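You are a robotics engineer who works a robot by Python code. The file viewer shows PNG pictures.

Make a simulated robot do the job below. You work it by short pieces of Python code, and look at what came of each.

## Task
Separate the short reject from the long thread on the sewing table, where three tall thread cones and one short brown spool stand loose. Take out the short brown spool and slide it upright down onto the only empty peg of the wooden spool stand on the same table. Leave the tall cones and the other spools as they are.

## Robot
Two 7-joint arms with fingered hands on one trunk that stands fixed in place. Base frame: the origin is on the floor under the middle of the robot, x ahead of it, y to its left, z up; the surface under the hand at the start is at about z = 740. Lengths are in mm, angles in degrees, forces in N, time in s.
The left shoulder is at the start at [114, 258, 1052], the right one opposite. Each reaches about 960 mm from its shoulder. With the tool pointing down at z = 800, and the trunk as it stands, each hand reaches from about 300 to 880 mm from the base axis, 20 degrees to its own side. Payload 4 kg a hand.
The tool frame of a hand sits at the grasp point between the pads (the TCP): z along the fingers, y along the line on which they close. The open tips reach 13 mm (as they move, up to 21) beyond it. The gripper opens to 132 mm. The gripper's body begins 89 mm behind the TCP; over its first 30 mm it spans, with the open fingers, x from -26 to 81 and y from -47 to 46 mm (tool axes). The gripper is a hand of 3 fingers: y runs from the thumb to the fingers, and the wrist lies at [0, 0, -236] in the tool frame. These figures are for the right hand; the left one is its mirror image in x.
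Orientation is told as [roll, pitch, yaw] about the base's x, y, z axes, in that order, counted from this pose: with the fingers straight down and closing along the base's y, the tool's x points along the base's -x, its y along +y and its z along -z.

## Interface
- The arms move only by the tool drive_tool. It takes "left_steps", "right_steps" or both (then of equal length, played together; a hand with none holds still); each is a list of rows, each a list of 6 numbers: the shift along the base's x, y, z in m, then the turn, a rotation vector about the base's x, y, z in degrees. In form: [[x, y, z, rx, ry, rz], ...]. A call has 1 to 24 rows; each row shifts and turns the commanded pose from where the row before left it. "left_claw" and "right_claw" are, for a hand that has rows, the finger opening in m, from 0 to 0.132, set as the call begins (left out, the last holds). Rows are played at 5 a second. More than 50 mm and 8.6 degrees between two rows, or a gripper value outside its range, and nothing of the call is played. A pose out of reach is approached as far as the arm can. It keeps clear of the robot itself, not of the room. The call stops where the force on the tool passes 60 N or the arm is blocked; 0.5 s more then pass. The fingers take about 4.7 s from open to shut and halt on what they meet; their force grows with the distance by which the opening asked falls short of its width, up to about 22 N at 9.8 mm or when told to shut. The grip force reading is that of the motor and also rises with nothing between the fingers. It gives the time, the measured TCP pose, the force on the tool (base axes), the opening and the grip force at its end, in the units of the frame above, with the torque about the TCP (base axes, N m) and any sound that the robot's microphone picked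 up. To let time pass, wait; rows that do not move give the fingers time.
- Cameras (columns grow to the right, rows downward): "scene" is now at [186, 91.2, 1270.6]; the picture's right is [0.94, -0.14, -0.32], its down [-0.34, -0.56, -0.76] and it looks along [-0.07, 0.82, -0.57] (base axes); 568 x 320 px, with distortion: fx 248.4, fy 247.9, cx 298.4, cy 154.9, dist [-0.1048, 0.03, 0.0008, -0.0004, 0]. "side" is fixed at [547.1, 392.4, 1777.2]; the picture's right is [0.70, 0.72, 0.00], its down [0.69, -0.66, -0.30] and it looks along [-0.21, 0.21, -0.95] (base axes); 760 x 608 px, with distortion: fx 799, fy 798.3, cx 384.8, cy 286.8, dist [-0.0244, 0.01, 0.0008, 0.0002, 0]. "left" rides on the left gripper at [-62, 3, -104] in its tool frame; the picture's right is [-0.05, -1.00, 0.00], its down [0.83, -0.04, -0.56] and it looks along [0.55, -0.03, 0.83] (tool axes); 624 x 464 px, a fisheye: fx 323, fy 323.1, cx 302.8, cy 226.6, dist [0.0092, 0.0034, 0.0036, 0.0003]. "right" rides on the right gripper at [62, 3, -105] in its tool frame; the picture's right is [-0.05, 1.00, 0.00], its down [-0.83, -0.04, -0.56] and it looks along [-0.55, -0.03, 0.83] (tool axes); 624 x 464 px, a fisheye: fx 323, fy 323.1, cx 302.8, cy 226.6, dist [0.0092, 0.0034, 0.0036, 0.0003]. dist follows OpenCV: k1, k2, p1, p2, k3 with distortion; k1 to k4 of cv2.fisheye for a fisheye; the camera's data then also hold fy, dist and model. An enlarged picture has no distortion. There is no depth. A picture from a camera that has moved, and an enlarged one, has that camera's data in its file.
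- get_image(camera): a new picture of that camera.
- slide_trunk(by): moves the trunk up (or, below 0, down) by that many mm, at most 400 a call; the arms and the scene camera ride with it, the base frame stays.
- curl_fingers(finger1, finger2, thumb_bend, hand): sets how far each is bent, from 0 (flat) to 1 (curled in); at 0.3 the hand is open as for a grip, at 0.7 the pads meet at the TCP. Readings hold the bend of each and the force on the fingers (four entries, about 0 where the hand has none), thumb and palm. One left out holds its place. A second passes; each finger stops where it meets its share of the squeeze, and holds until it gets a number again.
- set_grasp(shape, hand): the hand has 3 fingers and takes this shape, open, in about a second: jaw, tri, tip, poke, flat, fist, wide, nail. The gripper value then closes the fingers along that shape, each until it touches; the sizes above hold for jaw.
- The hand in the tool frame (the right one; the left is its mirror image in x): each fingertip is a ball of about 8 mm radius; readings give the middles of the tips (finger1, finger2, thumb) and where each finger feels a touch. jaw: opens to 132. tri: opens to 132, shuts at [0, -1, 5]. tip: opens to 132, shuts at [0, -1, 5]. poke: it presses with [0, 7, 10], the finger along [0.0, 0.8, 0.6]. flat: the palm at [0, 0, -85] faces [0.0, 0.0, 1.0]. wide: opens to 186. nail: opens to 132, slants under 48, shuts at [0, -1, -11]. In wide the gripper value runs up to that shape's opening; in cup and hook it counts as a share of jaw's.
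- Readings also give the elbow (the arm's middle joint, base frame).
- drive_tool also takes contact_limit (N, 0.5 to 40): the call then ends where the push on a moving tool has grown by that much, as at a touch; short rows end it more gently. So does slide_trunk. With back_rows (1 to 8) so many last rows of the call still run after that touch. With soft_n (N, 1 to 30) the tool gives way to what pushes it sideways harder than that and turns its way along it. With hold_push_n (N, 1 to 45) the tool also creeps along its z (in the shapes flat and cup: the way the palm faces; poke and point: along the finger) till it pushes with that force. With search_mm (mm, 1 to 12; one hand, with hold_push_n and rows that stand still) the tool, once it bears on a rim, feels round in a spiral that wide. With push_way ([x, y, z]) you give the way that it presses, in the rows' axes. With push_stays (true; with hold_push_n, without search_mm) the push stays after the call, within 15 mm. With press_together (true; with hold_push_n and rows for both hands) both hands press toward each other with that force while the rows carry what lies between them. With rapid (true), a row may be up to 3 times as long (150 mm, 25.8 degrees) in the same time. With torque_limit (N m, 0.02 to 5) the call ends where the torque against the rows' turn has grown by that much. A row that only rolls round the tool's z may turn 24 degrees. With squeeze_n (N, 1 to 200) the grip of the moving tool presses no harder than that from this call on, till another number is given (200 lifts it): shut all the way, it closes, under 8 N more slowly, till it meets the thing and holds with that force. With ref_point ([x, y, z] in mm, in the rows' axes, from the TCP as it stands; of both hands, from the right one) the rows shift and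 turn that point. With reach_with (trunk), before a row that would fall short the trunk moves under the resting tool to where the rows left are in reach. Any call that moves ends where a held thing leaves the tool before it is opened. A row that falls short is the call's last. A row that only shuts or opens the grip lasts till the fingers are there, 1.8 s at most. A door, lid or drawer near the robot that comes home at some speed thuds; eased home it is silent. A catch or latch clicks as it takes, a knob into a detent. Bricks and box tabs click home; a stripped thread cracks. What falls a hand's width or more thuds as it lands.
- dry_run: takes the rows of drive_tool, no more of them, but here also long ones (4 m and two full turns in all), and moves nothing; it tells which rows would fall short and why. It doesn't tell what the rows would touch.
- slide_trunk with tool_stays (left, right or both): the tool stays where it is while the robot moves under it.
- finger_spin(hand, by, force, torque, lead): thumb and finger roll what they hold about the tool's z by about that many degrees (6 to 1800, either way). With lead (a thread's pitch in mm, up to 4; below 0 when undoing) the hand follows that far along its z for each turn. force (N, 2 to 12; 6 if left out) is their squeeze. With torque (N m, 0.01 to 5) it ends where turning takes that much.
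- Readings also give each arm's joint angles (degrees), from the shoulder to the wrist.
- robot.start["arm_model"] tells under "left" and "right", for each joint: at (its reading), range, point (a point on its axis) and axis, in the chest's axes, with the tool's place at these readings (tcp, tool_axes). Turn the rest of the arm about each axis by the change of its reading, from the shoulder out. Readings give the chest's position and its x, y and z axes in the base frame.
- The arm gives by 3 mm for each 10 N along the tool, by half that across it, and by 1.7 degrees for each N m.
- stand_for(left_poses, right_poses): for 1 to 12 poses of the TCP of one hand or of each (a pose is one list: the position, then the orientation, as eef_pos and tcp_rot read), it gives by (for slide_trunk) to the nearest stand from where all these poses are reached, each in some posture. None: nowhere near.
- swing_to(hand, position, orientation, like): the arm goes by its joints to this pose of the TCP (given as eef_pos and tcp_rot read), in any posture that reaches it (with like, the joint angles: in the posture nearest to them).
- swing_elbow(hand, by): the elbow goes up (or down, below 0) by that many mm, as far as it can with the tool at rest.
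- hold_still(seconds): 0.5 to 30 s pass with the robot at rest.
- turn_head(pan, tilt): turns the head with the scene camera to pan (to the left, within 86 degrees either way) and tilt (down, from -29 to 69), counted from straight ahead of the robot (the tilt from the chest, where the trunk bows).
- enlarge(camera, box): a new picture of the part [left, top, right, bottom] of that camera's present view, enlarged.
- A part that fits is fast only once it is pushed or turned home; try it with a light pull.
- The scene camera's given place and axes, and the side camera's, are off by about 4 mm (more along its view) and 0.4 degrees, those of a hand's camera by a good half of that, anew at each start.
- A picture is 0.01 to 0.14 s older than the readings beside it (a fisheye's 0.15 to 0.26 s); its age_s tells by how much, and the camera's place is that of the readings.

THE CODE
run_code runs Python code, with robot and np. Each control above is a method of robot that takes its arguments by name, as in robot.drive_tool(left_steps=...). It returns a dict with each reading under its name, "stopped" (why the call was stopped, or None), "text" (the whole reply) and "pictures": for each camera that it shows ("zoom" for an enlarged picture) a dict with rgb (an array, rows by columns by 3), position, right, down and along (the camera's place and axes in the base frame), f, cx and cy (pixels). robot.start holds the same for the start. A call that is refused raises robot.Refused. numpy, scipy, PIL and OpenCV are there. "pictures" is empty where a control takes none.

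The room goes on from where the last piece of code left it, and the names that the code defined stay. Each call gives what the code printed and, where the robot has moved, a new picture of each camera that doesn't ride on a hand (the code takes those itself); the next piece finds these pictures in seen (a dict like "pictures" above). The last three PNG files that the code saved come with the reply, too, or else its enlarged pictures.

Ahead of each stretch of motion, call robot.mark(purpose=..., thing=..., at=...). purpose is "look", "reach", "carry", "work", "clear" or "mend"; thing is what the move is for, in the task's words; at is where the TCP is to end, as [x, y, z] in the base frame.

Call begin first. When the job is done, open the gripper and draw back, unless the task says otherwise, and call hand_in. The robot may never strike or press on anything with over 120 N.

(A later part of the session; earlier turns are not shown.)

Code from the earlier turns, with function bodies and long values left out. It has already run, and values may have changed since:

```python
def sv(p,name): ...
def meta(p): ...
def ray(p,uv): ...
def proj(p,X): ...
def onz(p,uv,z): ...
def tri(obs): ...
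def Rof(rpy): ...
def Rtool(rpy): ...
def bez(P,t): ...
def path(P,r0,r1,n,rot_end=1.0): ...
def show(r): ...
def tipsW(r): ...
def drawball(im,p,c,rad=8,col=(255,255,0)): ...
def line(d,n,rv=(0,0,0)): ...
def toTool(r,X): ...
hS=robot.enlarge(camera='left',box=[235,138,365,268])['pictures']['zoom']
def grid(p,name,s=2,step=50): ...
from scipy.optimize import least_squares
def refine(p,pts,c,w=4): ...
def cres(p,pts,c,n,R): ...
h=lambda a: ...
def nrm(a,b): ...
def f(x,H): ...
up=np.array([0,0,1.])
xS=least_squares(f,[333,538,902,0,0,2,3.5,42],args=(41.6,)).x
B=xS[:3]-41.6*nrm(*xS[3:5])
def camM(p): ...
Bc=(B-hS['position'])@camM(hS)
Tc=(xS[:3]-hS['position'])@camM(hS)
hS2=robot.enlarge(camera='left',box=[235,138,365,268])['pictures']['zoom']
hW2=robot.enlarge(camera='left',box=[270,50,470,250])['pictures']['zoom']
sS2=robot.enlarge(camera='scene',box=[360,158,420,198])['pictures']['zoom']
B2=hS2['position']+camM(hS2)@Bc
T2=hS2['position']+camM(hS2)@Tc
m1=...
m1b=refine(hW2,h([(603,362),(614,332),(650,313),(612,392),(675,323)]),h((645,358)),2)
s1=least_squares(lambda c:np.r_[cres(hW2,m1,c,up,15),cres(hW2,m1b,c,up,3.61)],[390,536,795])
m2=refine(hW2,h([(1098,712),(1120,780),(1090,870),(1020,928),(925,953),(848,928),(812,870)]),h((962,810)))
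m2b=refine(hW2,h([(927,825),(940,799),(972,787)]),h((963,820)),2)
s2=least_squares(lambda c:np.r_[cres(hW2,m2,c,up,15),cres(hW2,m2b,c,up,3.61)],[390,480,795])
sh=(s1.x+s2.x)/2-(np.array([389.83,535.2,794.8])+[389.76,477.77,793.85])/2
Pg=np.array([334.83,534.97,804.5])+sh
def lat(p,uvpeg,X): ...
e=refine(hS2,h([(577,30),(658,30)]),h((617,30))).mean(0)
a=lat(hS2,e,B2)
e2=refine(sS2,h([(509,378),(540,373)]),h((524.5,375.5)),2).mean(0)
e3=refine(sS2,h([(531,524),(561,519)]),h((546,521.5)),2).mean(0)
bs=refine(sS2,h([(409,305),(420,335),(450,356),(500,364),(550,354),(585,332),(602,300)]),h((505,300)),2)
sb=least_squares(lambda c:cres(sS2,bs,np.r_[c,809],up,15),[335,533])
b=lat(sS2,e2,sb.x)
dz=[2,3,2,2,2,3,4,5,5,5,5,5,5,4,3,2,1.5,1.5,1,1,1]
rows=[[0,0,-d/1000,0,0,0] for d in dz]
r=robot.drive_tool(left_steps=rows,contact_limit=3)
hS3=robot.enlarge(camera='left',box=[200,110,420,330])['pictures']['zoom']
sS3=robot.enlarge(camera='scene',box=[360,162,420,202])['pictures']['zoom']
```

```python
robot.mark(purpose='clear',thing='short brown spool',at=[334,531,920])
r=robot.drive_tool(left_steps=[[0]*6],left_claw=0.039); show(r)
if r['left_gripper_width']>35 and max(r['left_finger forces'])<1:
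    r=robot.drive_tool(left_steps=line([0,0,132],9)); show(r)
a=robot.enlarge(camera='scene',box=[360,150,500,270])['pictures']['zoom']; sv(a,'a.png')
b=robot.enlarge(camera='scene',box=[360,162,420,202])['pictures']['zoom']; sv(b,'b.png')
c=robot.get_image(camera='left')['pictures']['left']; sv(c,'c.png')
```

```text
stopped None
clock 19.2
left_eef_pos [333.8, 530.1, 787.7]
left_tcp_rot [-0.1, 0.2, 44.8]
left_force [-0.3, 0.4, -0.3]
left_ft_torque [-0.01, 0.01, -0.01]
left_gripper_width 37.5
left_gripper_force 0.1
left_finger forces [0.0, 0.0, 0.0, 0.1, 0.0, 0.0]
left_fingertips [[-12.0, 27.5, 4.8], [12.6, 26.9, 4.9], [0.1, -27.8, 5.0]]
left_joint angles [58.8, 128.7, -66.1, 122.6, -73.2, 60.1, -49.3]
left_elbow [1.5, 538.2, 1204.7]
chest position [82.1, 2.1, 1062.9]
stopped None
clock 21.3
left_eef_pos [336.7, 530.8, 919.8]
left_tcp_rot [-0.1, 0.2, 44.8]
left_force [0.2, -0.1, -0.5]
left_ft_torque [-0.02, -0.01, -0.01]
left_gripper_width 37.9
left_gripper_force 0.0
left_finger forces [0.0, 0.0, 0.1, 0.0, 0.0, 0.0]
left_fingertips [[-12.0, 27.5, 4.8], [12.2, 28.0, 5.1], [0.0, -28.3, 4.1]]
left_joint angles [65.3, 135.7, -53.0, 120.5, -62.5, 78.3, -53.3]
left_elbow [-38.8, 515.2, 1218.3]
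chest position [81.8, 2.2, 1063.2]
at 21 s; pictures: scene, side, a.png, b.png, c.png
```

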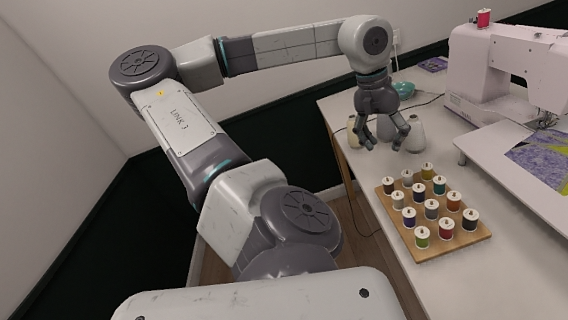

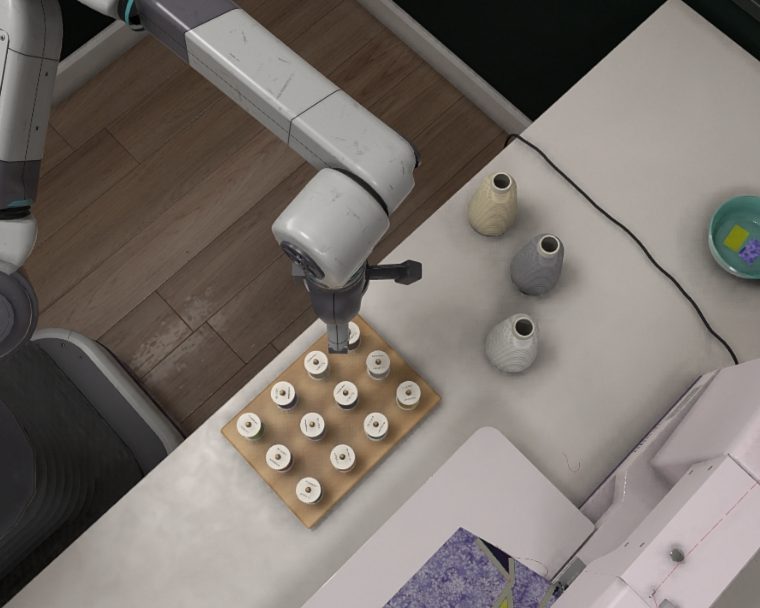

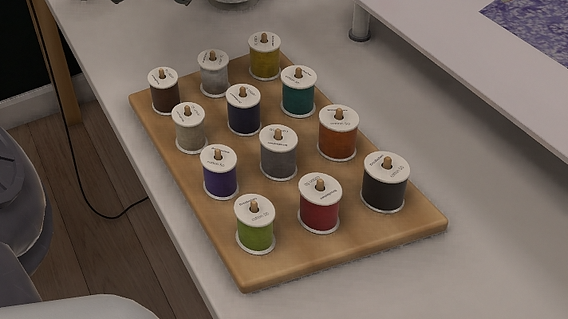

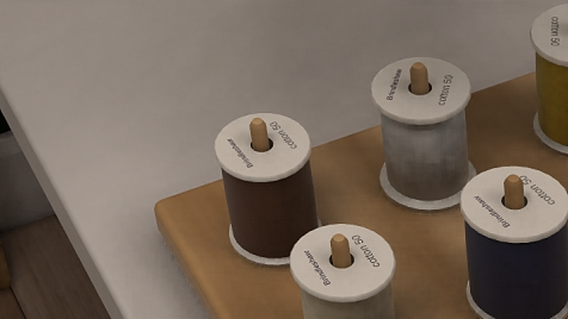

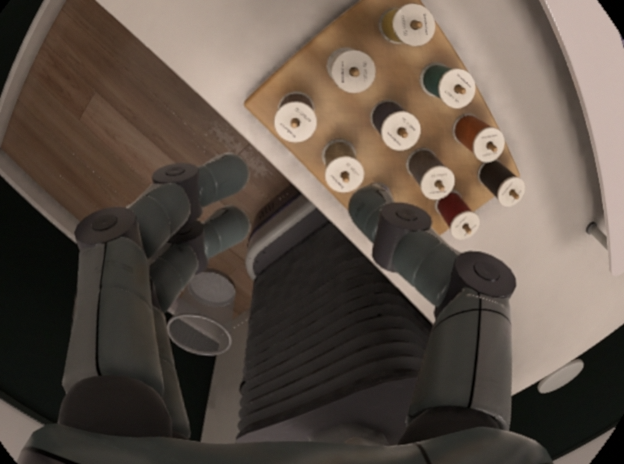

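Request:
hand_in()

```text
Handed in.
```

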